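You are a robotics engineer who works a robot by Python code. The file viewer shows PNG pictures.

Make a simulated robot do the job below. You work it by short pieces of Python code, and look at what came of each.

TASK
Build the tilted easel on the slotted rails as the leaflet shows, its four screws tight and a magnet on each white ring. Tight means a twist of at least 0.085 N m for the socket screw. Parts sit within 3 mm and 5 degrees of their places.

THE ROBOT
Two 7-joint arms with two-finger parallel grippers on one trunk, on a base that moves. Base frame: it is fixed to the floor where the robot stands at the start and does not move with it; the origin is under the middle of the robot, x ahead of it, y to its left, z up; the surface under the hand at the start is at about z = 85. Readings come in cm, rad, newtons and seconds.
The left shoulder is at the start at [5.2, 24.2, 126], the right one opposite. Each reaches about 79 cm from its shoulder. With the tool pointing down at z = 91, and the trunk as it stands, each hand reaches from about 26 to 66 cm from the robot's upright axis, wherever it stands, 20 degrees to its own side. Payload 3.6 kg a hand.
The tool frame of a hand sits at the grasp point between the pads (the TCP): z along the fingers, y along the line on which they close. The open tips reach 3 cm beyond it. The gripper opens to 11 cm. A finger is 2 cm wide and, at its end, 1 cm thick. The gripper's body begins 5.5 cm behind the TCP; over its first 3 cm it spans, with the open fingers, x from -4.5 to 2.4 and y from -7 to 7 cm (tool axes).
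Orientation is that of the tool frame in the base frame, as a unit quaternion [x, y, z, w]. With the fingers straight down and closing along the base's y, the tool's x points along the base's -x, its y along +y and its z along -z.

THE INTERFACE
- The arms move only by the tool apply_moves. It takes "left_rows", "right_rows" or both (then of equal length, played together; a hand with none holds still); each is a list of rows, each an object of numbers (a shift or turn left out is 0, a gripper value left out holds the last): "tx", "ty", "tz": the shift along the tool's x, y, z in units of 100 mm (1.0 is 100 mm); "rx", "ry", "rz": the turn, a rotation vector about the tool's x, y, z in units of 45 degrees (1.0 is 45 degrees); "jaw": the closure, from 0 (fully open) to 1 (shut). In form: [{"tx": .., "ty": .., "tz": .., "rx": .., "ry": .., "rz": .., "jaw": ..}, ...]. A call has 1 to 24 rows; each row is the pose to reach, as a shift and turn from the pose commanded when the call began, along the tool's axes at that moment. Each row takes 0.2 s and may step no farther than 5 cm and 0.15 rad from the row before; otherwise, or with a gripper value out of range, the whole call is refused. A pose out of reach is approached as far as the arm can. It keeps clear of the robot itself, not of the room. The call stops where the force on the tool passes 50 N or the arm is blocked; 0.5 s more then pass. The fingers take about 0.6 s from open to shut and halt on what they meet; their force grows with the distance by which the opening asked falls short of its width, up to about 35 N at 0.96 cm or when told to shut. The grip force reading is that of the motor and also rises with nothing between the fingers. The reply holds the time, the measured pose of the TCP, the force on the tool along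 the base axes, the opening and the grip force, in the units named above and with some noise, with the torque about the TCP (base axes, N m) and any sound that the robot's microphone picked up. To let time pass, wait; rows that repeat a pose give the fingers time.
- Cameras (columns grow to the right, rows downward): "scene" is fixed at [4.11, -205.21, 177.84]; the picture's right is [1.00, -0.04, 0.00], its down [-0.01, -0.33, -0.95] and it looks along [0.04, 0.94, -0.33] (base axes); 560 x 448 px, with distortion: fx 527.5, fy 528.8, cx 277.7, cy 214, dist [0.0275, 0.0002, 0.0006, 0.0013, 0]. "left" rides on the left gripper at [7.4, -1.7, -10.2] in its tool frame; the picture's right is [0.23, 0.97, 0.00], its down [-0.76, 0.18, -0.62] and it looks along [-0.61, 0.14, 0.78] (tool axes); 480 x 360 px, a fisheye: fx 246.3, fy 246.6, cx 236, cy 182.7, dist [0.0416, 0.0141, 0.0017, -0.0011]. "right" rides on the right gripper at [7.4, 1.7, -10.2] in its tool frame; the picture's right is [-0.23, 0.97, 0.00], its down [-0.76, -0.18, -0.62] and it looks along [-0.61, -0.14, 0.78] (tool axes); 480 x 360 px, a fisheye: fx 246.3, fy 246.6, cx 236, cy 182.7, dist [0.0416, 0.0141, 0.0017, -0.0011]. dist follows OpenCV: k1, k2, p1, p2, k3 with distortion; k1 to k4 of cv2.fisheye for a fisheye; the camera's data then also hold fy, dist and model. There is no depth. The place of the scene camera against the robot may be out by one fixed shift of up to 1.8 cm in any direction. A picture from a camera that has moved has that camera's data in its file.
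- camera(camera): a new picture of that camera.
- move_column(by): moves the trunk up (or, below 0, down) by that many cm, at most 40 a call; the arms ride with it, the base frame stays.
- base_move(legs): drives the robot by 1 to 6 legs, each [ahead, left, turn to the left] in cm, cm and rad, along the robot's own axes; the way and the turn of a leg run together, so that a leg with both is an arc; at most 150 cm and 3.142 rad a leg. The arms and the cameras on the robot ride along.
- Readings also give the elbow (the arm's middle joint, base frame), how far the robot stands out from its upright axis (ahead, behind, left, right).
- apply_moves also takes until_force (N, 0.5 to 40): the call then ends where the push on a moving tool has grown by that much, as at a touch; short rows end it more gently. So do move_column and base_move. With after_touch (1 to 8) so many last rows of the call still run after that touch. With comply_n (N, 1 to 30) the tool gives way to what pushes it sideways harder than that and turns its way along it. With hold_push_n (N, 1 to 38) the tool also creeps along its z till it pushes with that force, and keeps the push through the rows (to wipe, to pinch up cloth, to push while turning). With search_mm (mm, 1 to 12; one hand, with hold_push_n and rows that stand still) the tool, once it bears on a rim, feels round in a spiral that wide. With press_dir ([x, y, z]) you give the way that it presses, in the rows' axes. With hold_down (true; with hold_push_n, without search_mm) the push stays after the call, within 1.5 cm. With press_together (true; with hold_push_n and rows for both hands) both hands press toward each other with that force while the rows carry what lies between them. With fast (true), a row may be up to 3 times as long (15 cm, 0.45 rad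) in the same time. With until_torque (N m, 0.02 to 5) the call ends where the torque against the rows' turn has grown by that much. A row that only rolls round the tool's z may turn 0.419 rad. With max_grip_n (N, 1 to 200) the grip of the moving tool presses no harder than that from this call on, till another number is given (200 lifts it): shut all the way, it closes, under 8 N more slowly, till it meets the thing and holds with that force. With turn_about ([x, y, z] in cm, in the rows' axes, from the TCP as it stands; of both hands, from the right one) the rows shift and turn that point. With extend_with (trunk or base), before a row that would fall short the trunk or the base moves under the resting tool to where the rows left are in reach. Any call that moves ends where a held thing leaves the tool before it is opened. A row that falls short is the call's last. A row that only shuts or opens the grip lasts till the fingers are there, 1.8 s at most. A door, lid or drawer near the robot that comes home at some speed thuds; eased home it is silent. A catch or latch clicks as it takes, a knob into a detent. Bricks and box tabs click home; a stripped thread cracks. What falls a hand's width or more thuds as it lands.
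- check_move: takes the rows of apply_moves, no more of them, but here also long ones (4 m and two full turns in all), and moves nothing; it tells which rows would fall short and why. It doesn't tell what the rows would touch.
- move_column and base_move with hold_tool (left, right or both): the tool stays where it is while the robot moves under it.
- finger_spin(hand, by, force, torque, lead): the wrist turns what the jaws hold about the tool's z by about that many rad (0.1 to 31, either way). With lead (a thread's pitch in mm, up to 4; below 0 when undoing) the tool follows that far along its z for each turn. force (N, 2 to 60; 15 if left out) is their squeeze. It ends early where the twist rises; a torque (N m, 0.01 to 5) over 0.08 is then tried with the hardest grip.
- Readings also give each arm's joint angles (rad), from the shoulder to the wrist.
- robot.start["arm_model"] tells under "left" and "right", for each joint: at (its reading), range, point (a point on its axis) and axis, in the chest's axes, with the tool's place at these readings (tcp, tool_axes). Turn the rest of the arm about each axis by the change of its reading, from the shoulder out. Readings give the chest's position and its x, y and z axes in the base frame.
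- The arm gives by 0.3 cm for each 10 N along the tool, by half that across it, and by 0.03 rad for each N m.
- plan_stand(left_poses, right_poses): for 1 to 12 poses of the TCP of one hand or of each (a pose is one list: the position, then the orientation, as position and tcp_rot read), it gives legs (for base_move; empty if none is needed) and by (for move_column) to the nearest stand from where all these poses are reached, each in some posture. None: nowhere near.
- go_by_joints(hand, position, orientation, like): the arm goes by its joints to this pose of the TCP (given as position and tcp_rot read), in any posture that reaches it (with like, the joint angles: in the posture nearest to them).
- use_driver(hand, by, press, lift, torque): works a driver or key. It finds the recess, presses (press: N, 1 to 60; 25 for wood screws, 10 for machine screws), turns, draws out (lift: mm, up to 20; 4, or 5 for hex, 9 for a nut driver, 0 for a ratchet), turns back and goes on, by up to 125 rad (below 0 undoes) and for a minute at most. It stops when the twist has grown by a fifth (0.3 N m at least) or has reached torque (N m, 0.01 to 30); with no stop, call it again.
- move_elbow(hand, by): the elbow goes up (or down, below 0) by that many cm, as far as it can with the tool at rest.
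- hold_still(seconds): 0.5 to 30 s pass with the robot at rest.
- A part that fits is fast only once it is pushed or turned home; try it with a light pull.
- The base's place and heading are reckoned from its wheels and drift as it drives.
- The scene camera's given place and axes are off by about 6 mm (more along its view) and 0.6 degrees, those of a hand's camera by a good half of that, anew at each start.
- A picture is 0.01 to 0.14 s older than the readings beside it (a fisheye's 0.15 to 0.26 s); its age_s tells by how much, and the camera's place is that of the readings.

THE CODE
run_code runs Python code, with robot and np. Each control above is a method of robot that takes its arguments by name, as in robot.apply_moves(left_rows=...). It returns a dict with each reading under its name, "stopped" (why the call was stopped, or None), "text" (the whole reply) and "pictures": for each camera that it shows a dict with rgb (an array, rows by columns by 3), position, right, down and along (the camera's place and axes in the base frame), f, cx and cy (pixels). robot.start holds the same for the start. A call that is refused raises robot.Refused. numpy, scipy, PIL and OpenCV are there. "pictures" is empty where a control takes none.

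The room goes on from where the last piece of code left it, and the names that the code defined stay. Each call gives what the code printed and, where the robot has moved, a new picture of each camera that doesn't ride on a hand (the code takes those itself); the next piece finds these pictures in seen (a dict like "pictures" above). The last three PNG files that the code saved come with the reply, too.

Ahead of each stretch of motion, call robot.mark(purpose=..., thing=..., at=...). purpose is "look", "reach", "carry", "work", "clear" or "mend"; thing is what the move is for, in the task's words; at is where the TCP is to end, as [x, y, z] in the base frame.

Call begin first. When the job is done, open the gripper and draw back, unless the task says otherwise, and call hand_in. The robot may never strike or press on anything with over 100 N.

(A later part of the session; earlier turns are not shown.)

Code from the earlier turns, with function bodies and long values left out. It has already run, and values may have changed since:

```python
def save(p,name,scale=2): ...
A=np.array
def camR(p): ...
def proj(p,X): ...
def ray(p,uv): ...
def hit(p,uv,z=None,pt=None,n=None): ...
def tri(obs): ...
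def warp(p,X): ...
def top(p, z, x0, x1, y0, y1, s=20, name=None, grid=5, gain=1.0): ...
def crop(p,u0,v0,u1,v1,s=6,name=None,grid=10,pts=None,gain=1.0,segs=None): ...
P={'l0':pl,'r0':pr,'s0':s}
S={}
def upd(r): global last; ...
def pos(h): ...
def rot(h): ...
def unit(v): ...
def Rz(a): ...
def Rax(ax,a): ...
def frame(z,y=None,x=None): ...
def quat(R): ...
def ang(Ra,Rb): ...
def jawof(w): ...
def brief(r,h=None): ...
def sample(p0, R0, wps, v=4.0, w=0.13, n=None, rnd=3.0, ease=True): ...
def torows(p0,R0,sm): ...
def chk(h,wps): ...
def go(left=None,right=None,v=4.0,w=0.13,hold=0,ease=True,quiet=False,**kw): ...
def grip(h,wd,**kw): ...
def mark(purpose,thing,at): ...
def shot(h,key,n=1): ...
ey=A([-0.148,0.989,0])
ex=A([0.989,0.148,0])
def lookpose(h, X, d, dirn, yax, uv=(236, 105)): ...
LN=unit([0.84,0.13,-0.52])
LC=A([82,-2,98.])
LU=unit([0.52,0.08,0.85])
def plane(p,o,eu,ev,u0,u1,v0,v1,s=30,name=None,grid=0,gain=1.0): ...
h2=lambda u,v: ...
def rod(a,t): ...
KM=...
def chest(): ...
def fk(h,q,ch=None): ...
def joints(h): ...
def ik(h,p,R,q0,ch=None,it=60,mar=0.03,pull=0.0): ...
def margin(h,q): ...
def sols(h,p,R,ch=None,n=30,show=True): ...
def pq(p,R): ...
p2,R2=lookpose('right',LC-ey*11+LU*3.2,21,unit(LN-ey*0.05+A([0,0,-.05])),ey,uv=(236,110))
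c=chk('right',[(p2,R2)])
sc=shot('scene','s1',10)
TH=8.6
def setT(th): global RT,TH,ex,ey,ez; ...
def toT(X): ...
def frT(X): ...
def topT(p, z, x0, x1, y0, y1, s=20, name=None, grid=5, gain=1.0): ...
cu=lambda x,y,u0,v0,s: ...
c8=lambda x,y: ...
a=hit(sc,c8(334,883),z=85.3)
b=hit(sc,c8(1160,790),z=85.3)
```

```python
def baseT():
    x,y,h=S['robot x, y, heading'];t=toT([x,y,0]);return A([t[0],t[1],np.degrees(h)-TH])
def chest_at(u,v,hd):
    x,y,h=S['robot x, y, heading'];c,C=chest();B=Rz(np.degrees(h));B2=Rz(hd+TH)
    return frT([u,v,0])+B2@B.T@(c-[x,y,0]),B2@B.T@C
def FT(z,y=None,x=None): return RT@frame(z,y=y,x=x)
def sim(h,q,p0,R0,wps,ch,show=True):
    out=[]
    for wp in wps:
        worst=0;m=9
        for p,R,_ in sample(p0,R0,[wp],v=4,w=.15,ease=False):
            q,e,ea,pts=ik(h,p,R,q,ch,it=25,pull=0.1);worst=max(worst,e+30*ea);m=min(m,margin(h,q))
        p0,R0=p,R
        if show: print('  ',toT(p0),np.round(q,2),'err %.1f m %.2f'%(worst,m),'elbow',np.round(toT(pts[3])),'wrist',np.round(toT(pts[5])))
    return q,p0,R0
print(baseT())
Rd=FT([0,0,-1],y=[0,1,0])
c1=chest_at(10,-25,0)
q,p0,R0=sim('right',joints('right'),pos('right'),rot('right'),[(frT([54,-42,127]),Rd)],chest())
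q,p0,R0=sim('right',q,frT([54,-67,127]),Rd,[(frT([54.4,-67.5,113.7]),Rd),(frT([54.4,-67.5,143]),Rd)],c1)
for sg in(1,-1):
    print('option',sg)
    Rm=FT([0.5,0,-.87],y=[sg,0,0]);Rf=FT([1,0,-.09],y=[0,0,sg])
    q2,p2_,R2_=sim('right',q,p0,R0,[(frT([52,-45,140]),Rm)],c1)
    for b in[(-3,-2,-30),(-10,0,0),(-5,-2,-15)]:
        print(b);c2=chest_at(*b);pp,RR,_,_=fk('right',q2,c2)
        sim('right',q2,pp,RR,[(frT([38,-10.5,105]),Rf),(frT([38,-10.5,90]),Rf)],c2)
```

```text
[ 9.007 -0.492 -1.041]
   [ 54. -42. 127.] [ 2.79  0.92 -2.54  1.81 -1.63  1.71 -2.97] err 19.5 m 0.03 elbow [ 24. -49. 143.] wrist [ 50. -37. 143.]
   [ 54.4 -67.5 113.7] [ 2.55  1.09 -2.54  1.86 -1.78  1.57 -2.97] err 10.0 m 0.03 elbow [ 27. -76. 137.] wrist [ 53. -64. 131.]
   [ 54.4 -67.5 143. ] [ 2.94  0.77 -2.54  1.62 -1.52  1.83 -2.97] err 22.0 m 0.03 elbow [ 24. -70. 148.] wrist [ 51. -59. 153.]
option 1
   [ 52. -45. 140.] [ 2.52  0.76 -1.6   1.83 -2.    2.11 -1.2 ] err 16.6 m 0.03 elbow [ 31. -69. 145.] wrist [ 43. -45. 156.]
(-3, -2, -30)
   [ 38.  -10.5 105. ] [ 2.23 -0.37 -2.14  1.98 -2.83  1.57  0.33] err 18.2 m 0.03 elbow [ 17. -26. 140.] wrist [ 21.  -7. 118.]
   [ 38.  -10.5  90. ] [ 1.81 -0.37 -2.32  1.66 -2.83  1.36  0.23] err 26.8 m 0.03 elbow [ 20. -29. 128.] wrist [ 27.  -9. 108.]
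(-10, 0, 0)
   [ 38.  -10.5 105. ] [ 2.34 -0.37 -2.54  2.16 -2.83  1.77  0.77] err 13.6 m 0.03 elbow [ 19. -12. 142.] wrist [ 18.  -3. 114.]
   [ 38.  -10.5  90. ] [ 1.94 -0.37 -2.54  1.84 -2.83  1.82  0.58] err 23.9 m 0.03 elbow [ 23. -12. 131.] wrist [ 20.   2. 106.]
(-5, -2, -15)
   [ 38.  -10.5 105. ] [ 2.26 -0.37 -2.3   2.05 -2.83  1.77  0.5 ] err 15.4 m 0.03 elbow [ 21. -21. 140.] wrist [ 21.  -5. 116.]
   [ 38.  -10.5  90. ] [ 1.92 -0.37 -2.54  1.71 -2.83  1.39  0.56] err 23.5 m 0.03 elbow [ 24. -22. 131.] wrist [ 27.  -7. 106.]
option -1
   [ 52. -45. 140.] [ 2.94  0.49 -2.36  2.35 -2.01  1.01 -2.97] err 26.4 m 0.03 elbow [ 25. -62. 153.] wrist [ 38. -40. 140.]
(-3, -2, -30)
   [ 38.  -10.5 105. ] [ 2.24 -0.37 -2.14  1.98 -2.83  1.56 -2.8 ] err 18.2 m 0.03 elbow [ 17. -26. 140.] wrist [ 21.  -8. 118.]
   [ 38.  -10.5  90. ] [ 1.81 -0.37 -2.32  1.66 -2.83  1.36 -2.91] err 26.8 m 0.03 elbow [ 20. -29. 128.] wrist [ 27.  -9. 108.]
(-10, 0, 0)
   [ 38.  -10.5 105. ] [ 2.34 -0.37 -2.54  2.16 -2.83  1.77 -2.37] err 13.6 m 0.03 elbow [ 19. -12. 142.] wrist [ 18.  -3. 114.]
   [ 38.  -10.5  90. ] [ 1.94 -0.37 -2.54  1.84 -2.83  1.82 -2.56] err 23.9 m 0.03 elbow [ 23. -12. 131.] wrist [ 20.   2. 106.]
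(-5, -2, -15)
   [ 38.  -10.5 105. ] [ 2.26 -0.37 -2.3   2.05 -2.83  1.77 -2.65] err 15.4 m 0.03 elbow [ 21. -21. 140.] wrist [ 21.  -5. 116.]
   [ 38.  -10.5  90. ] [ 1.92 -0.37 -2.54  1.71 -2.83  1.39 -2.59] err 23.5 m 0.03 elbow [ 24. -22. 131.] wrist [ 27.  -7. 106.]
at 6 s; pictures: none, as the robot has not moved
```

```python
def sp1(w,a,b):
    a=a-w*(a@w);b=b-w*(b@w);return np.arctan2(w@np.cross(a,b),a@b)
def three(w1,w2,w3,R):
    # R=rot(w1,t1)rot(w2,t2)rot(w3,t3)
    u=w3;v=R@w3;d=w1@w2;al=(d*(w2@u)-w1@v)/(d*d-1);be=(d*(w1@v)-w2@u)/(d*d-1);n=np.cross(w1,w2)
    g=(1-al*al-be*be-2*al*be*d)/(n@n)
    if g<0: return []
    o=[]
    for sg in(1,-1):
        c=al*w1+be*w2+sg*np.sqrt(g)*n;t2=sp1(w2,u,c);t1=sp1(w1,c,v)
        Q=(rod(w1,t1)@rod(w2,t2)).T@R;k=np.cross(w3,w2);o.append((t1,t2,sp1(w3,k,Q@k)))
    return o
wrap=lambda a:(a+np.pi)%(2*np.pi)-np.pi
PS=np.radians(np.arange(0,360,6))
def allik(h,p,R,ch=None):
    m=KM[h];c,C=ch or chest();p=C.T@(p-c);R=C.T@R;Sx=m['pt'][1];W0=m['pt'][5];E0=m['pt'][3];ax=m['ax']
    Rt=R@m['R'].T;W=p+Rt@(W0-m['tcp']);D=np.linalg.norm(W-Sx)
    q4=np.linspace(m['rg'][3][0],m['rg'][3][1],40)
    if 'dd' not in m: m['dd']=A([np.linalg.norm(E0+rod(ax[3],t-m['at'][3])@(W0-E0)-Sx) for t in q4])
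    dd=m['dd'];k=dd.argmax()
    if D>dd[k] or D<dd[-1]: return []
    t4=np.interp(-D,-dd[k:],q4[k:]);R4=rod(ax[3],t4-m['at'][3]);W1=E0+R4@(W0-E0)
    a=unit(W1-Sx);b=unit(W-Sx);F0=frame(a,y=E0-Sx);out=[]
    for i,ps in enumerate(PS):
        Rs=rod(b,ps)@frame(b,y=[0,np.sign(Sx[1])*.3,-1])@F0.T
        for t in three(ax[0],ax[1],ax[2],Rs):
            for tw in three(ax[4],ax[5],ax[6],(Rs@R4).T@Rt):
                q=wrap(m['at']+np.r_[t,t4-m['at'][3],tw]);mg=margin(h,q)
                if mg>0: out.append((q,mg,C@(Sx+Rs@(E0-Sx))+c,i))
    return out
def branches(h,p,R,ch=None):
    o=allik(h,p,R,ch)
    if not o: print('    none');return
    for sg in(1,-1):
        for s7 in(1,-1):
            b=[x for x in o if x[0][5]*sg>0 and x[0][6]*s7>0]
            if b:
                x=max(b,key=lambda x:x[1]);print('    j6%+d n=%d'%(sg,len(b)),np.round(x[0],2),'m=%.2f'%x[1],'elbow',np.round(toT(x[2])),'ez range',round(min(y[2][2] for y in b)),round(max(y[2][2] for y in b)))
def dp(h,segs,q0=None,step=0.55,show=True):
    # segs: list of (p0,R0,wps,chest); best continuous joint path (max-min margin)
    layers=[];keys=[]
    for p0,R0,wps,ch in segs:
        if not layers: layers.append(allik(h,p0,R0,ch));keys.append((0,p0))
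        for wp in wps:
            for p,R,_ in sample(p0,R0,[wp],v=4,w=.15,ease=False): layers.append(allik(h,p,R,ch))
            p0,R0=p,R;keys.append((len(layers)-1,p))
    if any(not l for l in layers): print('no ik at',[i for i,l in enumerate(layers) if not l],[k[0] for k in keys]);return
    Q=[A([x[0] for x in l]) for l in layers];M=[A([x[1] for x in l]) for l in layers]
    cost=0.02/M[0]+(0 if q0 is None else 5*np.abs(Q[0]-q0).max(1)+1e3*(np.abs(Q[0]-q0).max(1)>step));bk=[]
    for i in range(1,len(Q)):
        d=np.abs(Q[i][:,None]-Q[i-1][None]);t=cost[None]+(d**2).sum(2)+1e3*(d.max(2)>step);bk.append(t.argmin(1));cost=t.min(1)+0.02/M[i]
    j=cost.argmin();c=cost[j];path=[j]
    for b in bk[::-1]: j=b[j];path.append(j)
    path=path[::-1];mm=min(M[i][j] for i,j in enumerate(path))
    print('cost %.1f min margin %.2f'%(c,mm))
    if show:
        for i,p in keys: x=layers[i][path[i]];print('   ',np.round(toT(p),1),np.round(x[0],2),'elbow',np.round(toT(x[2])))
    return [layers[i][j][0] for i,j in enumerate(path)]
print(joints('right'));branches('right',pos('right'),rot('right'));print(KM['right']['dd'].max())
for nm,R_ in(('cam to robot',Rd),('cam away',FT([0,0,-1],y=[0,-1,0]))):
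    print(nm);branches('right',frT([54.4,-67.5,113.7]),R_,c1);print('   up');branches('right',frT([54.4,-67.5,142]),R_,c1)
for sg in(1,-1):
    for b in[(-3,-2,-30),(-10,0,0),(-5,-2,-15),(-15,0,0),(-5,12,0)]:
        print(sg,b);branches('right',frT([38,-10.5,90]),FT([1,0,-.09],y=[0,0,sg]),chest_at(*b))
```

```text
[ 1.813  0.565 -1.915  1.257 -2.142  1.103 -2.787]
    j6+1 n=13 [ 1.03 -0.02  0.01  1.25  2.46  1.92  2.3 ] m=0.38 elbow [ 41. -25. 110.] ez range 110 136
    j6+1 n=9 [ 1.99  0.47 -2.27  1.25 -1.84  0.88 -2.69] m=0.30 elbow [ 41. -38. 134.] ez range 125 136
    j6-1 n=29 [ 1.61  0.59 -1.54  1.25  1.47 -1.32  0.93] m=0.99 elbow [ 41. -41. 125.] ez range 110 136
    j6-1 n=3 [ 1.13 -0.35  0.56  1.25 -0.   -1.76 -0.03] m=0.05 elbow [ 41. -16. 113.] ez range 113 136
60.26992414425918
cam to robot
    j6+1 n=25 [ 1.33  1.18 -0.93  1.72 -2.62  2.48  2.65] m=0.24 elbow [ 29. -78. 123.] ez range 121 148
    j6-1 n=18 [ 1.96  1.23 -1.73  1.72  2.38 -2.06  1.17] m=0.48 elbow [ 28. -78. 129.] ez range 121 147
    j6-1 n=16 [ 2.38 -0.19  2.28  1.72 -1.95 -1.25 -0.71] m=0.21 elbow [ 40. -46. 145.] ez range 121 148
   up
    j6+1 n=18 [ 2.65 -0.07  2.14  0.99 -0.31  2.3   1.54] m=0.32 elbow [ 34. -50. 151.] ez range 147 153
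    j6-1 n=11 [ 2.65 -0.07  2.14  0.99 -1.77 -2.3   0.09] m=0.32 elbow [ 34. -50. 151.] ez range 147 153
cam away
    j6+1 n=34 [ 1.96  1.23 -1.73  1.72 -2.15  2.06 -0.22] m=0.71 elbow [ 28. -78. 129.] ez range 121 148
    j6-1 n=16 [ 2.38 -0.19  2.28  1.72 -1.95 -1.25  2.43] m=0.21 elbow [ 40. -46. 145.] ez range 121 148
    j6-1 n=18 [ 1.96  1.23 -1.73  1.72  2.38 -2.06 -1.97] m=0.48 elbow [ 28. -78. 129.] ez range 121 147
   up
    j6+1 n=18 [ 2.65 -0.07  2.14  0.99 -0.31  2.3  -1.6 ] m=0.31 elbow [ 34. -50. 151.] ez range 147 153
    j6-1 n=4 [ 2.38 -0.15  1.55  0.99 -0.93 -2.78 -2.92] m=0.09 elbow [ 39. -48. 147.] ez range 147 153
1 (-3, -2, -30)
    j6+1 n=7 [ 1.08 -0.09 -2.21  1.49  2.01  1.68  0.01] m=0.31 elbow [ 13. -34. 108.] ez range 98 114
    j6+1 n=20 [ 0.57  0.08 -1.56  1.49  1.77  1.12 -0.2 ] m=0.48 elbow [  2. -33.  98.] ez range 95 106
    j6-1 n=19 [ 0.77  0.06 -1.82  1.49 -0.54 -1.35 -2.52] m=0.46 elbow [  6. -35. 101.] ez range 96 114
1 (-10, 0, 0)
    j6+1 n=3 [ 1.26  0.26 -2.34  1.69  2.    2.13  0.02] m=0.22 elbow [ 23. -31. 112.] ez range 112 115
    j6+1 n=24 [ 0.83  0.47 -1.75  1.69  1.8   1.73 -0.17] m=0.82 elbow [ 14. -36. 104.] ez range 95 111
    j6-1 n=1 [-0.14 -0.25 -0.21  1.69 -1.61 -0.2   3.  ] m=0.00 elbow [ -9. -16.  96.] ez range 96 96
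    j6-1 n=19 [ 0.83  0.47 -1.75  1.69 -0.28 -1.73 -2.25] m=0.75 elbow [ 14. -36. 104.] ez range 95 115
1 (-5, -2, -15)
    j6+1 n=4 [ 1.22 -0.01 -2.36  1.61  2.04  2.03  0.01] m=0.21 elbow [ 21. -32. 111.] ez range 98 113
    j6+1 n=23 [ 0.63  0.25 -1.58  1.61  1.74  1.41 -0.24] m=0.65 elbow [  8. -36.  99.] ez range 95 110
    j6-1 n=19 [ 0.85  0.22 -1.86  1.61 -0.33 -1.65 -2.33] m=0.62 elbow [ 13. -36. 103.] ez range 95 113
1 (-15, 0, 0)
    j6+1 n=7 [ 1.08  0.38 -1.98  1.55  2.    1.73  0.02] m=0.58 elbow [ 15. -34. 108.] ez range 108 116
    j6+1 n=21 [ 0.78  0.43 -1.55  1.55  1.87  1.47 -0.1 ] m=0.83 elbow [  9. -35. 103.] ez range 95 107
    j6-1 n=3 [ 0.01 -0.31 -0.12  1.55 -1.6  -0.14  2.94] m=0.06 elbow [ -9. -15.  96.] ez range 95 96
    j6-1 n=19 [ 0.93  0.42 -1.77  1.55 -0.25 -1.61 -2.23] m=0.77 elbow [ 12. -35. 106.] ez range 96 116
1 (-5, 12, 0)
    j6+1 n=5 [ 0.98  0.79 -2.07  1.92  1.67  1.86  0.01] m=0.50 elbow [ 18. -33. 110.] ez range 110 114
    j6+1 n=19 [-0.22  0.39 -0.4   1.92  1.66  0.57 -0.11] m=0.59 elbow [ -6. -23.  97.] ez range 96 109
    j6-1 n=6 [-0.32 -0.01 -0.06  1.92 -0.97 -0.07  2.54] m=0.39 elbow [ -9. -12.  96.] ez range 96 97
    j6-1 n=18 [ 0.87  0.82 -1.92  1.92 -0.39 -1.76 -2.05] m=0.59 elbow [ 16. -34. 109.] ez range 97 114
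-1 (-3, -2, -30)
    j6+1 n=14 [ 0.06 -0.1  -0.92  1.49  1.56  0.46  2.86] m=0.15 elbow [ -7. -22.  95.] ez range 95 100
    j6+1 n=3 [-0.17 -0.35 -0.57  1.49  0.62  0.05 -2.64] m=0.05 elbow [ -9. -13.  98.] ez range 98 114
    j6-1 n=21 [ 0.57  0.08 -1.56  1.49 -0.77 -1.12  0.41] m=0.48 elbow [  2. -33.  98.] ez range 95 114
    j6-1 n=6 [ 0.12 -0.06 -0.99  1.49 -1.27 -0.55 -0.01] m=0.34 elbow [ -7. -23.  95.] ez range 95 97
-1 (-10, 0, 0)
    j6+1 n=19 [-0.04  0.03 -0.49  1.69  1.57  0.57  2.83] m=0.17 elbow [ -6. -24.  95.] ez range 95 106
    j6-1 n=21 [ 0.83  0.47 -1.75  1.69 -0.28 -1.73  0.89] m=0.82 elbow [ 14. -36. 104.] ez range 95 115
    j6-1 n=6 [-0.04  0.03 -0.49  1.69 -1.27 -0.57 -0.02] m=0.43 elbow [ -6. -24.  95.] ez range 95 97
-1 (-5, -2, -15)
    j6+1 n=18 [ 0.09  0.05 -0.87  1.61  1.57  0.72  2.83] m=0.17 elbow [ -5. -27.  95.] ez range 95 104
    j6+1 n=1 [-0.21 -0.36 -0.38  1.61  0.81  0.1  -2.86] m=0.04 elbow [ -9. -14.  98.] ez range 98 98
    j6-1 n=23 [ 0.63  0.25 -1.58  1.61 -0.59 -1.41  0.57] m=0.65 elbow [  8. -36.  99.] ez range 95 113
    j6-1 n=4 [-0.02 -0.05 -0.72  1.61 -1.36 -0.54 -0.03] m=0.35 elbow [ -7. -23.  95.] ez range 95 96
-1 (-15, 0, 0)
    j6+1 n=15 [ 0.04 -0.17 -0.27  1.55  1.56  0.32  2.83] m=0.17 elbow [ -8. -19.  95.] ez range 95 101
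    j6+1 n=4 [ 1.37  0.16 -2.45  1.55  2.25  1.95 -2.88] m=0.11 elbow [ 19. -28. 115.] ez range 112 116
    j6-1 n=22 [ 0.78  0.43 -1.55  1.55 -0.42 -1.47  0.75] m=0.83 elbow [  9. -35. 103.] ez range 95 116
    j6-1 n=6 [ 0.09 -0.03 -0.42  1.55 -1.28 -0.49 -0.05] m=0.37 elbow [ -7. -22.  95.] ez range 95 97
-1 (-5, 12, 0)
    j6+1 n=6 [-0.32 -0.01 -0.06  1.92  2.14  0.07  2.51] m=0.39 elbow [ -9. -12.  96.] ez range 96 97
    j6+1 n=2 [-0.31 -0.26  0.14  1.92 -1.86  0.25 -0.04] m=0.14 elbow [-9. -5. 97.] ez range 97 97
    j6-1 n=20 [-0.22  0.39 -0.4   1.92 -1.2  -0.57  0.18] m=0.59 elbow [ -6. -23.  97.] ez range 96 114
    j6-1 n=5 [-0.3   0.15 -0.19  1.92 -1.28 -0.27 -0.07] m=0.55 elbow [ -9. -17.  96.] ez range 96 97
at 6 s; pictures: none, as the robot has not moved
```

```python
pa=frT([64,-24,126]);pb=frT([53,-43,128])
branches('right',pb,Rd)
o=[x for x in allik('right',pb,Rd) if x[0][5]<0 and x[0][6]>0];qb=max(o,key=lambda x:x[1])[0]
Ra=rot('right');c=chk('right',[(pa,Ra)])
qa=ik('right',pa,Ra,joints('right'))[0]
for t in np.linspace(0,1,9):
    pp,RR,pts,_=fk('right',qa+(qb-qa)*t);print(np.round(toT(pp+RR[:,2]*3)),np.round(toT(pts[5])))
```

```text
j6+1 n=32 [ 2.41  1.05 -1.95  1.49 -2.14  2.4   2.64] m=0.36 elbow [ 27. -51. 137.] ez range 134 153
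    j6-1 n=11 [ 2.63  0.98 -2.3   1.49  2.8  -2.17  1.1 ] m=0.06 elbow [ 26. -50. 141.] ez range 136 144
    j6-1 n=15 [ 2.61 -0.18  2.27  1.49 -2.07 -1.64 -0.38] m=0.22 elbow [ 33. -22. 150.] ez range 134 153
right 3 rows: every row is in reach
[ 66. -24. 124.] [ 53. -23. 142.]
[ 64. -16. 126.] [ 54. -25. 142.]
[ 65. -11. 134.] [ 54. -28. 143.]
[ 70. -14. 144.] [ 54. -30. 144.]
[ 75. -25. 148.] [ 54. -33. 145.]
[ 76. -37. 144.] [ 54. -35. 145.]
[ 72. -44. 135.] [ 54. -38. 146.]
[ 63. -45. 127.] [ 54. -40. 147.]
[ 53. -43. 125.] [ 53. -43. 147.]
at 6 s; pictures: scene
```

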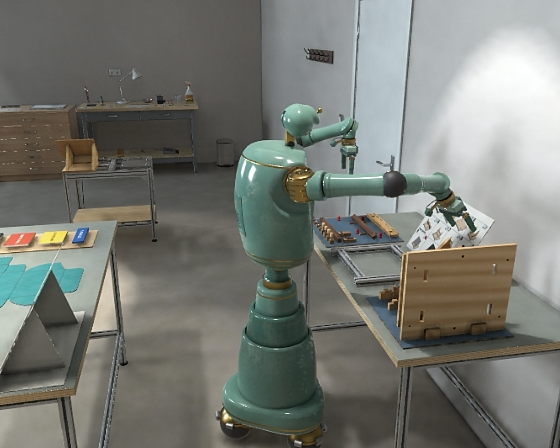

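```python
def tiltT(az,t,yaw=None):
    # tool down (y=+v), turned by yaw about vertical, then leant by t deg toward azimuth az (table frame)
    d=A([np.cos(np.radians(az)),np.sin(np.radians(az)),0])
    return RT@Rax(np.cross([0,0,-1],d),t)@Rz(yaw or 0)@frame([0,0,-1],y=[0,1,0])
pb=frT([53,-46,125]);Rb=tiltT(-60,22)
branches('right',pb,Rb)
c1=chest_at(10,-24,0)
G=frT([54.4,-67.5,113.2])
for b in [(-8,-1,-10),(-10,0,0)]:
    c2=chest_at(*b)
    e1=(frT([54,-60,130]),tiltT(-30,60,60))
    c,C=c1;pp=c2[0]+c2[1]@C.T@(e1[0]-c);RR=c2[1]@C.T@e1[1];print(toT(pp))
    dp('right',[(G,Rd,[(G+[0,0,7],Rd),(frT([54.4,-69,130]),tiltT(-90,55)),e1],c1),(pp,RR,[(frT([38.7,-10.5,100]),tiltT(0,84,90)),(frT([38.7,-10.5,90.5]),tiltT(0,85,90))],c2)],q0=A([1.96,1.23,-1.73,1.72,2.38,-2.06,1.17]))
```

```text
j6+1 n=19 [ 2.21  1.19 -1.72  1.79 -2.61  2.42  2.71] m=0.25 elbow [ 26. -53. 133.] ez range 122 153
    j6-1 n=18 [-0.57  2.02  0.95  1.79  2.31 -2.13  1.23] m=0.55 elbow [ 24. -53. 137.] ez range 129 150
    j6-1 n=9 [ 2.73 -0.23  2.42  1.79 -2.47 -0.91 -0.56] m=0.15 elbow [ 30. -20. 152.] ez range 122 153
[ 29.075 -44.093 129.995]
no ik at [20, 21, 22] [0, 2, 9, 17, 29, 32]
[ 33.995 -36.    129.995]
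no ik at [20, 21] [0, 2, 9, 17, 27, 30]
at 6 s; pictures: none, as the robot has not moved
```

```python
def ride(p,R,ca,cb): return cb[0]+cb[1]@ca[1].T@(p-ca[0]),cb[1]@ca[1].T@R
up=lambda c,dz:(c[0]+[0,0,dz],c[1])
print(KM['right']['dd'][-1])
for dz in(0,10):
  c1=up(chest_at(10,-24,0),dz)
  for b in [(-10,4,-10),(-12,2,0)]:
    c2=up(chest_at(*b),dz)
    e1=(frT([66,-56,125]),tiltT(-10,70,80))
    pp,RR=ride(*e1,c1,c2);print(dz,b,toT(pp))
    dp('right',[(G,Rd,[(G+[0,0,7],Rd),(frT([57,-69,128]),tiltT(-80,55,10)),e1],c1),(pp,RR,[(frT([43,-18,116]),tiltT(0,80,90)),(frT([38.7,-10.5,98]),tiltT(0,84,90)),(frT([38.7,-10.5,90.5]),tiltT(0,85,90))],c2)],q0=None)
    for tl in(25,40):
        pL,RL=lookpose('left',frT([56,-10.5,88]),32,frT(unit([np.sin(np.radians(tl)),-0.3,-np.cos(np.radians(tl))])),ey);print('  left',toT(pL));branches('left',pL,RL,c2)
```

```text
24.196249341338728
0 (-10, 4, -10) [ 39.587 -37.238 124.995]
cost 2.9 min margin 0.25
    [ 54.4 -67.5 113.2] [ 2.16  1.23 -2.01  1.7   2.37 -1.94  1.07] elbow [ 27. -77. 131.]
    [ 54.4 -67.5 120.2] [ 2.4   1.15 -2.13  1.62  2.57 -2.09  1.11] elbow [ 27. -76. 135.]
    [ 57. -69. 128.] [ 2.52  0.85 -2.31  1.82  2.2  -2.48  1.42] elbow [ 31. -71. 142.]
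    [ 66. -56. 125.] [ 2.24  1.09 -2.06  2.14  0.95 -1.34  0.34] elbow [ 30. -75. 134.]
    [ 43. -18. 116.] [ 1.69  0.72 -1.84  2.13  0.41 -1.44  0.59] elbow [ 13. -44. 126.]
    [ 38.7 -10.5  98. ] [ 1.21  0.43 -1.96  1.87 -0.02 -1.72  0.9 ] elbow [ 15. -36. 112.]
    [ 38.7 -10.5  90.5] [ 1.08  0.35 -2.02  1.61 -0.18 -1.65  1.03] elbow [ 14. -34. 108.]
  left [ 51.071  -4.974 106.616]
    j6+1 n=7 [ 1.23 -0.22 -0.26  0.85  2.71  2.23  2.61] m=0.15 elbow [ 26.  14. 116.] ez range 116 119
    j6-1 n=26 [ 1.66  0.1  -1.62  0.85  2.17 -1.52  1.  ] m=0.50 elbow [ 30.  21. 126.] ez range 116 132
  left [ 46.421  -4.974 104.705]
    j6+1 n=7 [ 0.91 -0.14 -0.45  1.43  2.61  2.25  2.72] m=0.25 elbow [ 22.  17. 107.] ez range 107 108
    j6+1 n=17 [ 1.81  0.25 -1.93  1.43 -1.95  1.1  -2.39] m=0.61 elbow [ 30.  26. 130.] ez range 114 139
    j6-1 n=28 [ 1.54  0.29 -1.53  1.43  1.63 -1.44  1.39] m=0.69 elbow [ 30.  27. 123.] ez range 107 139
0 (-12, 2, 0) [ 43.994 -30.    124.995]
cost 2.9 min margin 0.25
    [ 54.4 -67.5 113.2] [ 2.16  1.23 -2.01  1.7   2.37 -1.94  1.07] elbow [ 27. -77. 131.]
    [ 54.4 -67.5 120.2] [ 2.4   1.15 -2.13  1.62  2.57 -2.09  1.11] elbow [ 27. -76. 135.]
    [ 57. -69. 128.] [ 2.52  0.85 -2.31  1.82  2.2  -2.48  1.42] elbow [ 31. -71. 142.]
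    [ 66. -56. 125.] [ 2.24  1.09 -2.06  2.14  0.95 -1.34  0.34] elbow [ 30. -75. 134.]
    [ 43. -18. 116.] [ 1.72  0.87 -1.88  2.21  0.46 -1.57  0.67] elbow [ 15. -45. 126.]
    [ 38.7 -10.5  98. ] [ 1.29  0.51 -2.06  1.92  0.16 -1.94  1.1 ] elbow [ 19. -36. 114.]
    [ 38.7 -10.5  90.5] [ 1.15  0.42 -2.11  1.66  0.02 -1.87  1.21] elbow [ 18. -33. 110.]
  left [ 51.071  -4.974 106.616]
    none
  left [ 46.421  -4.974 104.705]
    j6+1 n=4 [ 1.03 -0.3  -0.47  1.12  2.75  2.02  2.73] m=0.10 elbow [ 19.  15. 111.] ez range 111 111
    j6+1 n=15 [ 1.86 -0.03 -2.07  1.12 -1.58  0.97 -2.67] m=0.34 elbow [ 24.  22. 131.] ez range 119 136
    j6-1 n=26 [ 1.6   0.04 -1.61  1.12  1.74 -1.31  1.11] m=0.44 elbow [ 24.  24. 124.] ez range 111 136
10 (-10, 4, -10) [ 39.588 -37.238 124.995]
cost 2.7 min margin 0.28
    [ 54.4 -67.5 113.2] [ 1.69  1.26 -1.72  1.71  2.09 -1.74  0.99] elbow [ 27. -77. 136.]
    [ 54.4 -67.5 120.2] [ 2.03  1.24 -1.93  1.71  2.28 -1.88  1.04] elbow [ 27. -77. 140.]
    [ 57. -69. 128.] [ 2.28  0.91 -2.29  1.9   2.01 -2.39  1.54] elbow [ 33. -72. 147.]
    [ 66. -56. 125.] [ 2.04  1.06 -2.18  2.14  0.62 -1.33  0.58] elbow [ 32. -75. 141.]
    [ 43. -18. 116.] [ 1.57  0.63 -2.04  1.99  0.16 -1.46  0.83] elbow [ 14. -42. 132.]
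    [ 38.7 -10.5  98. ] [ 0.98  0.35 -1.93  1.52 -0.3  -1.55  0.97] elbow [ 12. -33. 116.]
    [ 38.7 -10.5  90.5] [ 0.85  0.21 -1.97  1.14 -0.46 -1.47  1.16] elbow [ 10. -29. 113.]
  left [ 51.071  -4.974 106.616]
    j6+1 n=6 [ 1.1  -0.28 -0.1   0.72  2.68  1.92  2.66] m=0.12 elbow [ 24.  13. 122.] ez range 122 124
    j6-1 n=28 [ 1.46  0.05 -1.57  0.72  1.98 -1.38  0.87] m=0.45 elbow [ 29.  20. 130.] ez range 122 136
  left [ 46.421  -4.974 104.705]
    j6+1 n=5 [ 0.72 -0.22 -0.34  1.32  2.61  1.9   2.75] m=0.18 elbow [ 18.  15. 113.] ez range 113 114
    j6+1 n=16 [ 1.57  0.22 -1.9   1.32 -2.14  1.02 -2.35] m=0.62 elbow [ 30.  25. 132.] ez range 120 141
    j6-1 n=27 [ 1.38  0.26 -1.6   1.32  1.43 -1.24  1.31] m=0.66 elbow [ 29.  26. 127.] ez range 113 141
10 (-12, 2, 0) [ 43.995 -30.001 124.995]
cost 2.7 min margin 0.28
    [ 54.4 -67.5 113.2] [ 1.69  1.26 -1.72  1.71  2.09 -1.74  0.99] elbow [ 27. -77. 136.]
    [ 54.4 -67.5 120.2] [ 2.03  1.24 -1.93  1.71  2.28 -1.88  1.04] elbow [ 27. -77. 140.]
    [ 57. -69. 128.] [ 2.28  0.91 -2.29  1.9   2.01 -2.39  1.54] elbow [ 33. -72. 147.]
    [ 66. -56. 125.] [ 2.04  1.06 -2.18  2.14  0.62 -1.33  0.58] elbow [ 32. -75. 141.]
    [ 43. -18. 116.] [ 1.59  0.77 -2.08  2.07  0.22 -1.59  0.9 ] elbow [ 17. -43. 133.]
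    [ 38.7 -10.5  98. ] [ 0.97  0.45 -1.91  1.58 -0.19 -1.7   1.05] elbow [ 15. -34. 116.]
    [ 38.7 -10.5  90.5] [ 0.84  0.31 -1.94  1.21 -0.33 -1.61  1.22] elbow [ 13. -30. 113.]
  left [ 51.071  -4.974 106.616]
    none
  left [ 46.421  -4.974 104.705]
    j6+1 n=2 [ 0.89 -0.32 -0.43  0.99  2.81  1.69  2.8 ] m=0.06 elbow [ 16.  15. 118.] ez range 117 118
    j6+1 n=15 [ 1.57 -0.05 -1.97  0.99 -1.83  0.93 -2.65] m=0.35 elbow [ 24.  22. 132.] ez range 123 138
    j6-1 n=25 [ 1.39 -0.   -1.6   0.99  1.54 -1.17  1.01] m=0.40 elbow [ 23.  23. 128.] ez range 117 138
at 6 s; pictures: none, as the robot has not moved
```

```python
pb=frT([53,-46,124]);Rb=tiltT(-45,22)
def bestq(h,p,R,ch=None,f=lambda q:q[5]<0 and q[0]>0 and q[2]<0):
    o=[x for x in allik(h,p,R,ch) if f(x[0])]
    if not o: return None
    x=max(o,key=lambda x:x[1]);return x[0]
qb=bestq('right',pb,Rb);print(qb,margin('right',qb))
for t in np.linspace(0,1,7):
    pp,RR,pts,_=fk('right',qa+(qb-qa)*t);print(np.round(toT(pp+RR[:,2]*3)),np.round(toT(pts[5])))
mark('reach','base board',pb)
go(right=[(pa,Ra)])
r=upd(robot.go_by_joints(hand='right',position=pb.tolist(),orientation=quat(Rb),like=qb.tolist()));brief(r,'right')
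q=shot('right','r4',4);save(q,'r.png')
```

```text
[ 2.25   1.251 -1.772  1.848  2.255 -2.221  1.293] 0.6069704198134374
[ 66. -24. 124.] [ 53. -23. 142.]
[ 63. -13. 128.] [ 53. -26. 142.]
[ 65. -11. 140.] [ 52. -29. 142.]
[ 70. -22. 148.] [ 51. -32. 142.]
[ 72. -37. 142.] [ 51. -35. 142.]
[ 66. -45. 129.] [ 49. -38. 142.]
[ 54. -47. 121.] [ 48. -41. 142.]
t=8.0 stop=None
 r p=[ 67.18 -12.77 126.05] z=[ 0.569  0.048 -0.821] y=[-0.296  0.943 -0.15 ] F=[ 0.3 -0.4 -0.2] T=[-0.04  0.03 -0.02] w=10.99 g=0.0 q=[ 2.28  0.74 -1.9   1.77 -2.09  1.53 -2.76] right joints allow a turn about the tool's z of: [6.283, -0.349]
  err right [0.04  0.045 0.05 ] 0.2 deg
t=13.3 stop=None
 r p=[ 60.05 -36.35 124.05] z=[ 0.302 -0.213 -0.929] y=[-0.126  0.957 -0.26 ] F=[ 0.1  0.1 -0.1] T=[0.03 0.   0.01] w=10.99 g=0.0 q=[ 2.26  1.25 -1.78  1.84  2.26 -2.22  1.29]
at 13 s; pictures: scene, r.png
```

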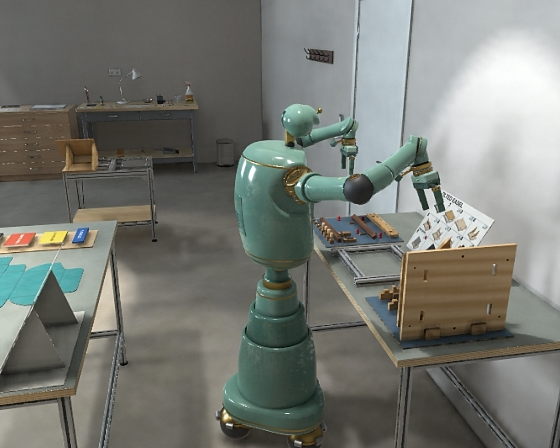

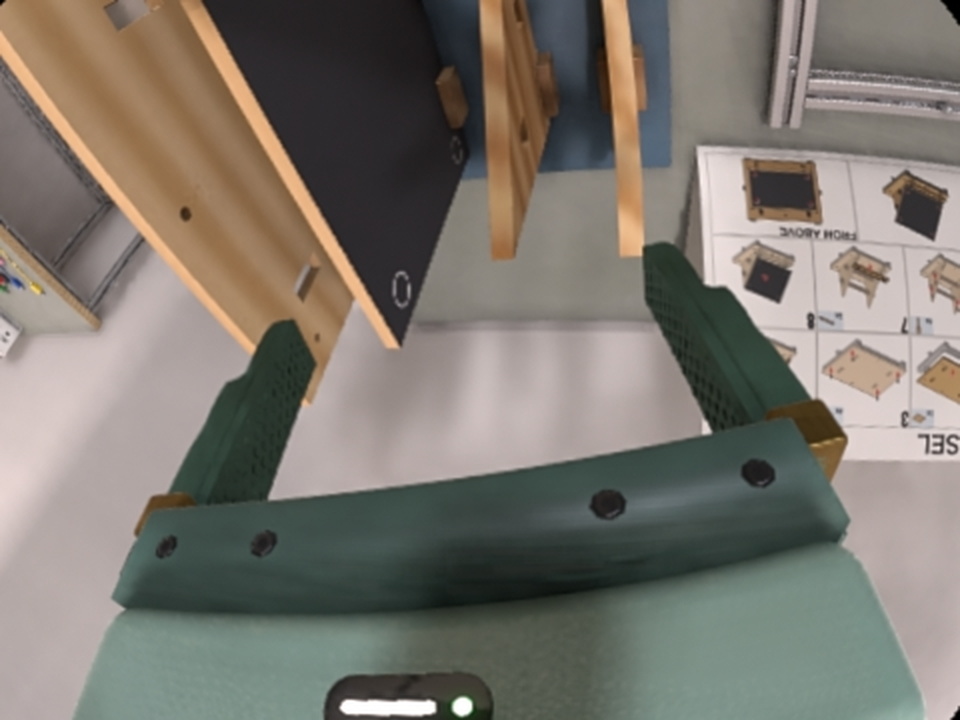

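```python
def drive(u,v,hd,**kw):
    b=baseT();d=Rz(-b[2])@A([u-b[0],v-b[1],0]);t=np.radians(hd-b[2])
    if abs(t)>1e-3:
        M=A([[np.sin(t),-(1-np.cos(t))],[1-np.cos(t),np.sin(t)]])/t;d[:2]=np.linalg.solve(M,d[:2])
    r=upd(robot.base_move(legs=[[float(d[0]),float(d[1]),float(t)]],**kw));brief(r);print('base',baseT());return r
mark('reach','base board',frT([53,-68,124]))
drive(10,-22,0)
q=shot('right','r5',4);save(q,'r.png');shot('left','l5',4);save(P['l5'],'l.png')
print(toT(pos('right')))
```

```text
t=15.6 stop=None
 l p=[ 48.76  24.34 117.09] z=[ 0.    -0.002 -1.   ] y=[-0.165  0.986 -0.002] F=[0.1 0.1 1. ] T=[-0.01  0.01 -0.01] w=11.00 g=0.1 q=[ 1.63  1.22 -1.2   1.84  2.6  -2.45  1.58]
 r p=[ 65.09 -56.97 123.99] z=[ 0.305 -0.213 -0.928] y=[-0.139  0.954 -0.264] F=[ 0.2 -0.1  0.3] T=[ 0.01  0.01 -0.01] w=10.99 g=0.1 q=[ 2.26  1.25 -1.78  1.85  2.26 -2.22  1.3 ] 
base [ 10.069 -22.774  -0.182]
[ 54.502 -67.17  123.99 ]
at 16 s; pictures: scene, r.png, l.png
```

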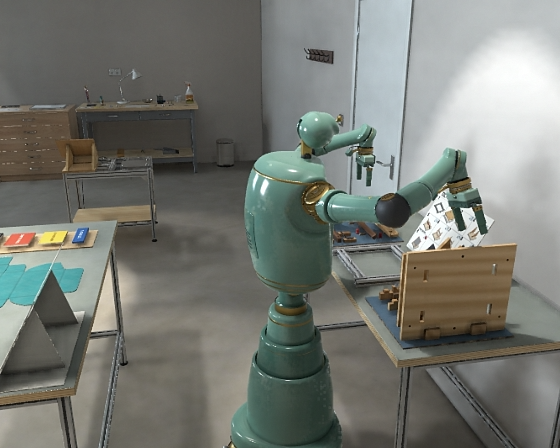

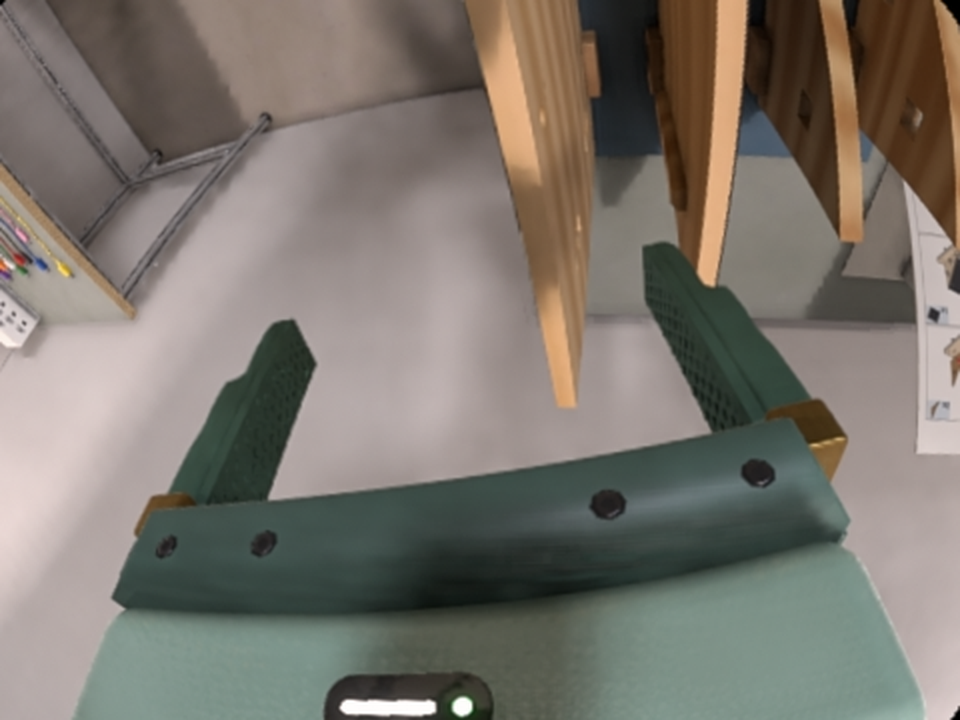

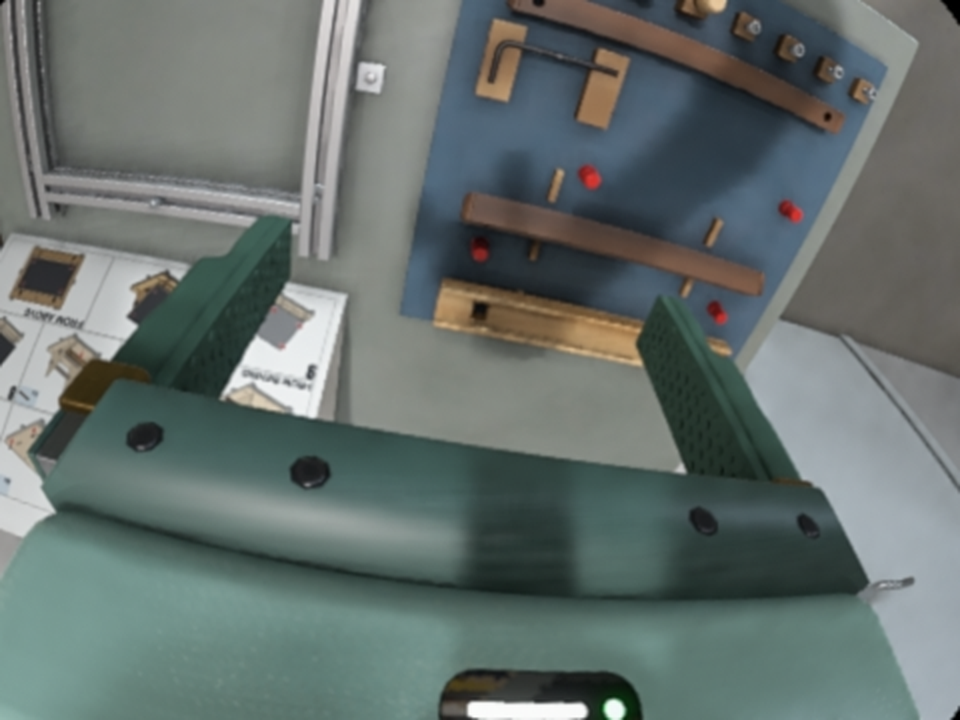

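```python
r4,r5=P['r4'],P['r5']
for nm,a,b in [('base far corner',(307,404),(566,407)),('pinhole',(186,213),(543,118)),('side2 top',(503,259),(852,241)),('side1 top',(631,256),(975,232))]:
    X,e=tri([(r4,h2(*a)),(r5,h2(*b))]);print(nm,toT(X),e)
topT(r5,115.2,48,76,-74,-54,40,'r.png',grid=2)
plane(r4,frT([0,-67.0,0]),ex,ez,44,76,100,118,40,'l.png',grid=2)
plane(r4,frT([0,-59.0,0]),ex,ez,44,76,84,118,30,'s.png',grid=2)
```

```text
base far corner [ 72.127 -67.062 115.676] [array([ 0. , -0.3]), array([-0. ,  0.4])]
pinhole [ 53.903 -66.284 113.349] [array([-0.1, -0.4]), array([0.1, 0.6])]
side2 top [ 63.915 -49.908 109.014] [array([-0.1, -0.6]), array([0. , 0.7])]
side1 top [ 62.83  -42.058 109.488] [array([-0.7, -5.2]), array([0.3, 5.3])]
at 16 s; pictures: r.png, l.png, s.png
```

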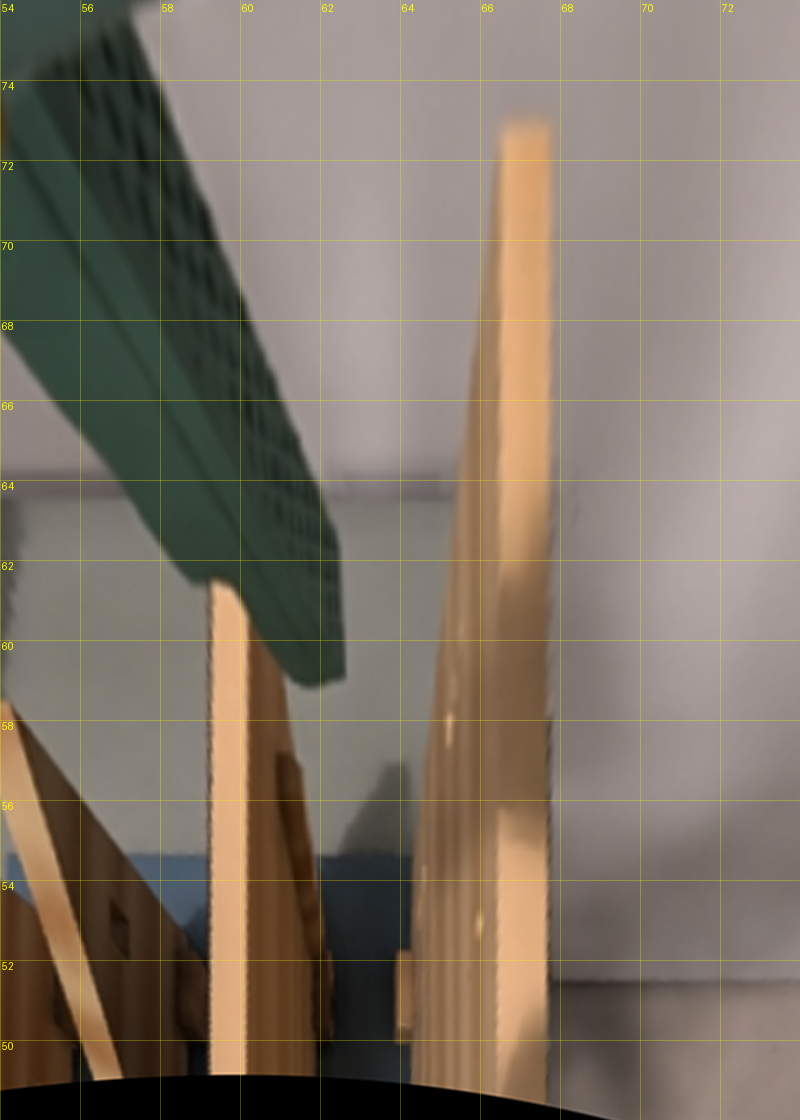

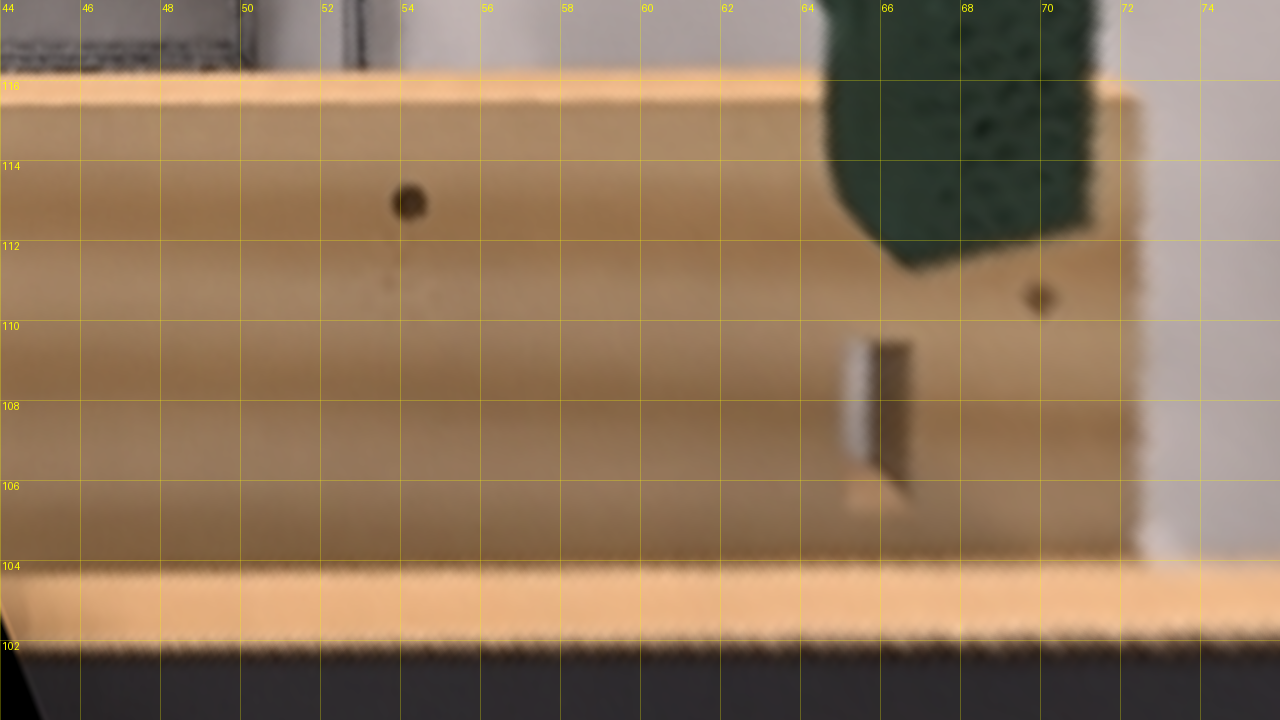

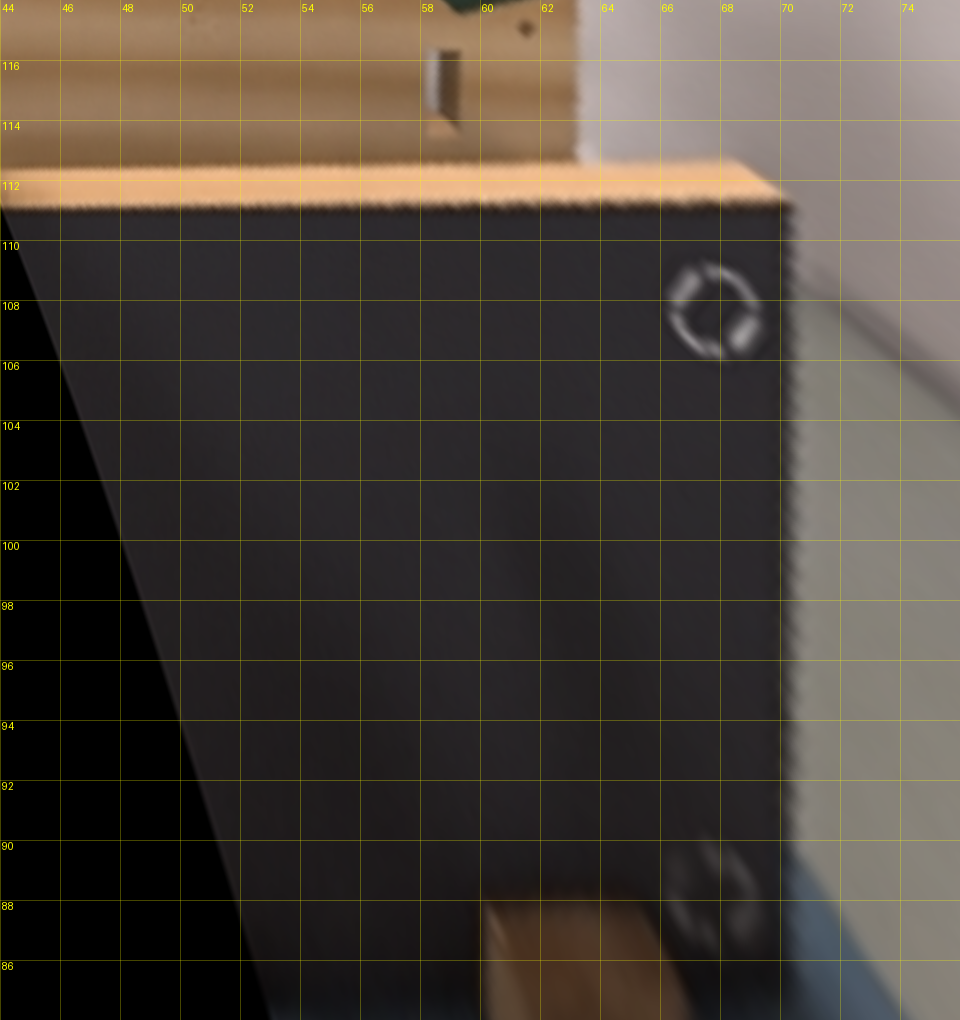

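```python
G=frT([54.05,-67.05,113.6])
mark('reach','base board',G)
go(right=[(G+[0,0,6],Rd,4.5),(G,Rd,4.5,2.5)],until_force=None) if False else None
go(right=[(G+[0,0,6],Rd,4.5),(G,Rd,4.5,2.5)])
q=shot('right','r6',3);save(q,'r.png');print(toT(pos('right')))
```

```text
t=17.4 stop=None
 r p=[ 64.54 -56.87 113.66] z=[ 0.004  0.    -1.   ] y=[-0.167  0.986 -0.   ] F=[ 0.3  0.  -0.1] T=[-0.03 -0.05  0.  ] w=4.46 g=0.0 q=[ 2.02  1.26 -1.81  1.68  2.38 -2.04  1.1 ] right joints allow a turn about the tool's z of: [2.094, -4.538]
  err right [-0.084  0.058  0.06 ] 0.3 deg
[ 53.977 -66.978 113.66 ]
at 17 s; pictures: scene, r.png
```

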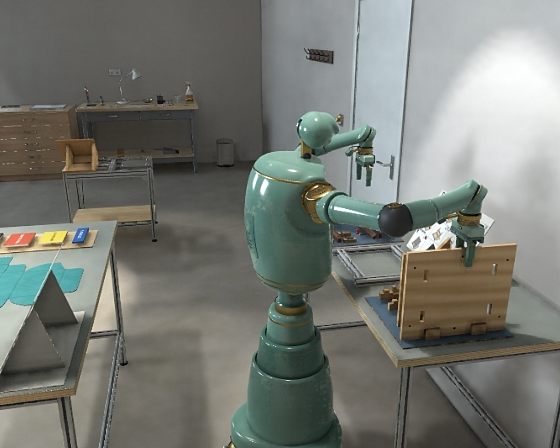

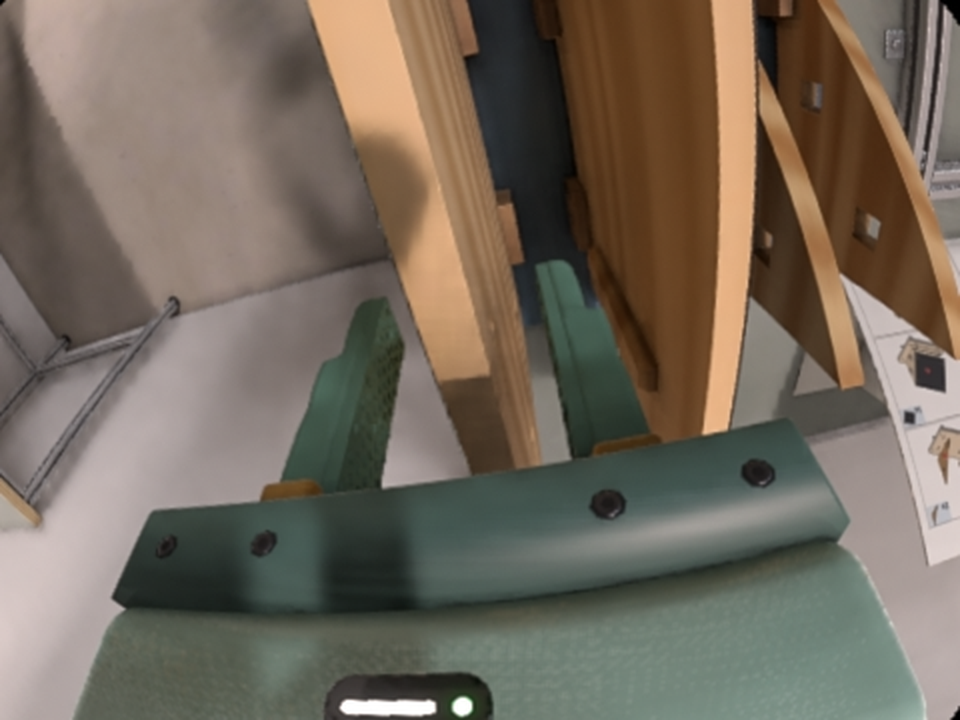

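```python
def toolplane(p,z,x0=-5,x1=6,y0=-5,y1=5,s=70,name=None,grid=1):
    # horizontal: tool y, vertical up: tool x
    return plane(p,p['tp']+p['tR'][:,2]*z,p['tR'][:,1],p['tR'][:,0],y0,y1,x0,x1,s,name,grid)
toolplane(P['r6'],-1.95,-3,8,name='r.png');toolplane(P['r6'],3,-4,4,name='l.png');toolplane(P['r0'],3,-4,4,-8,8,name='s.png')
```

```text
at 17 s; pictures: r.png, l.png, s.png
```

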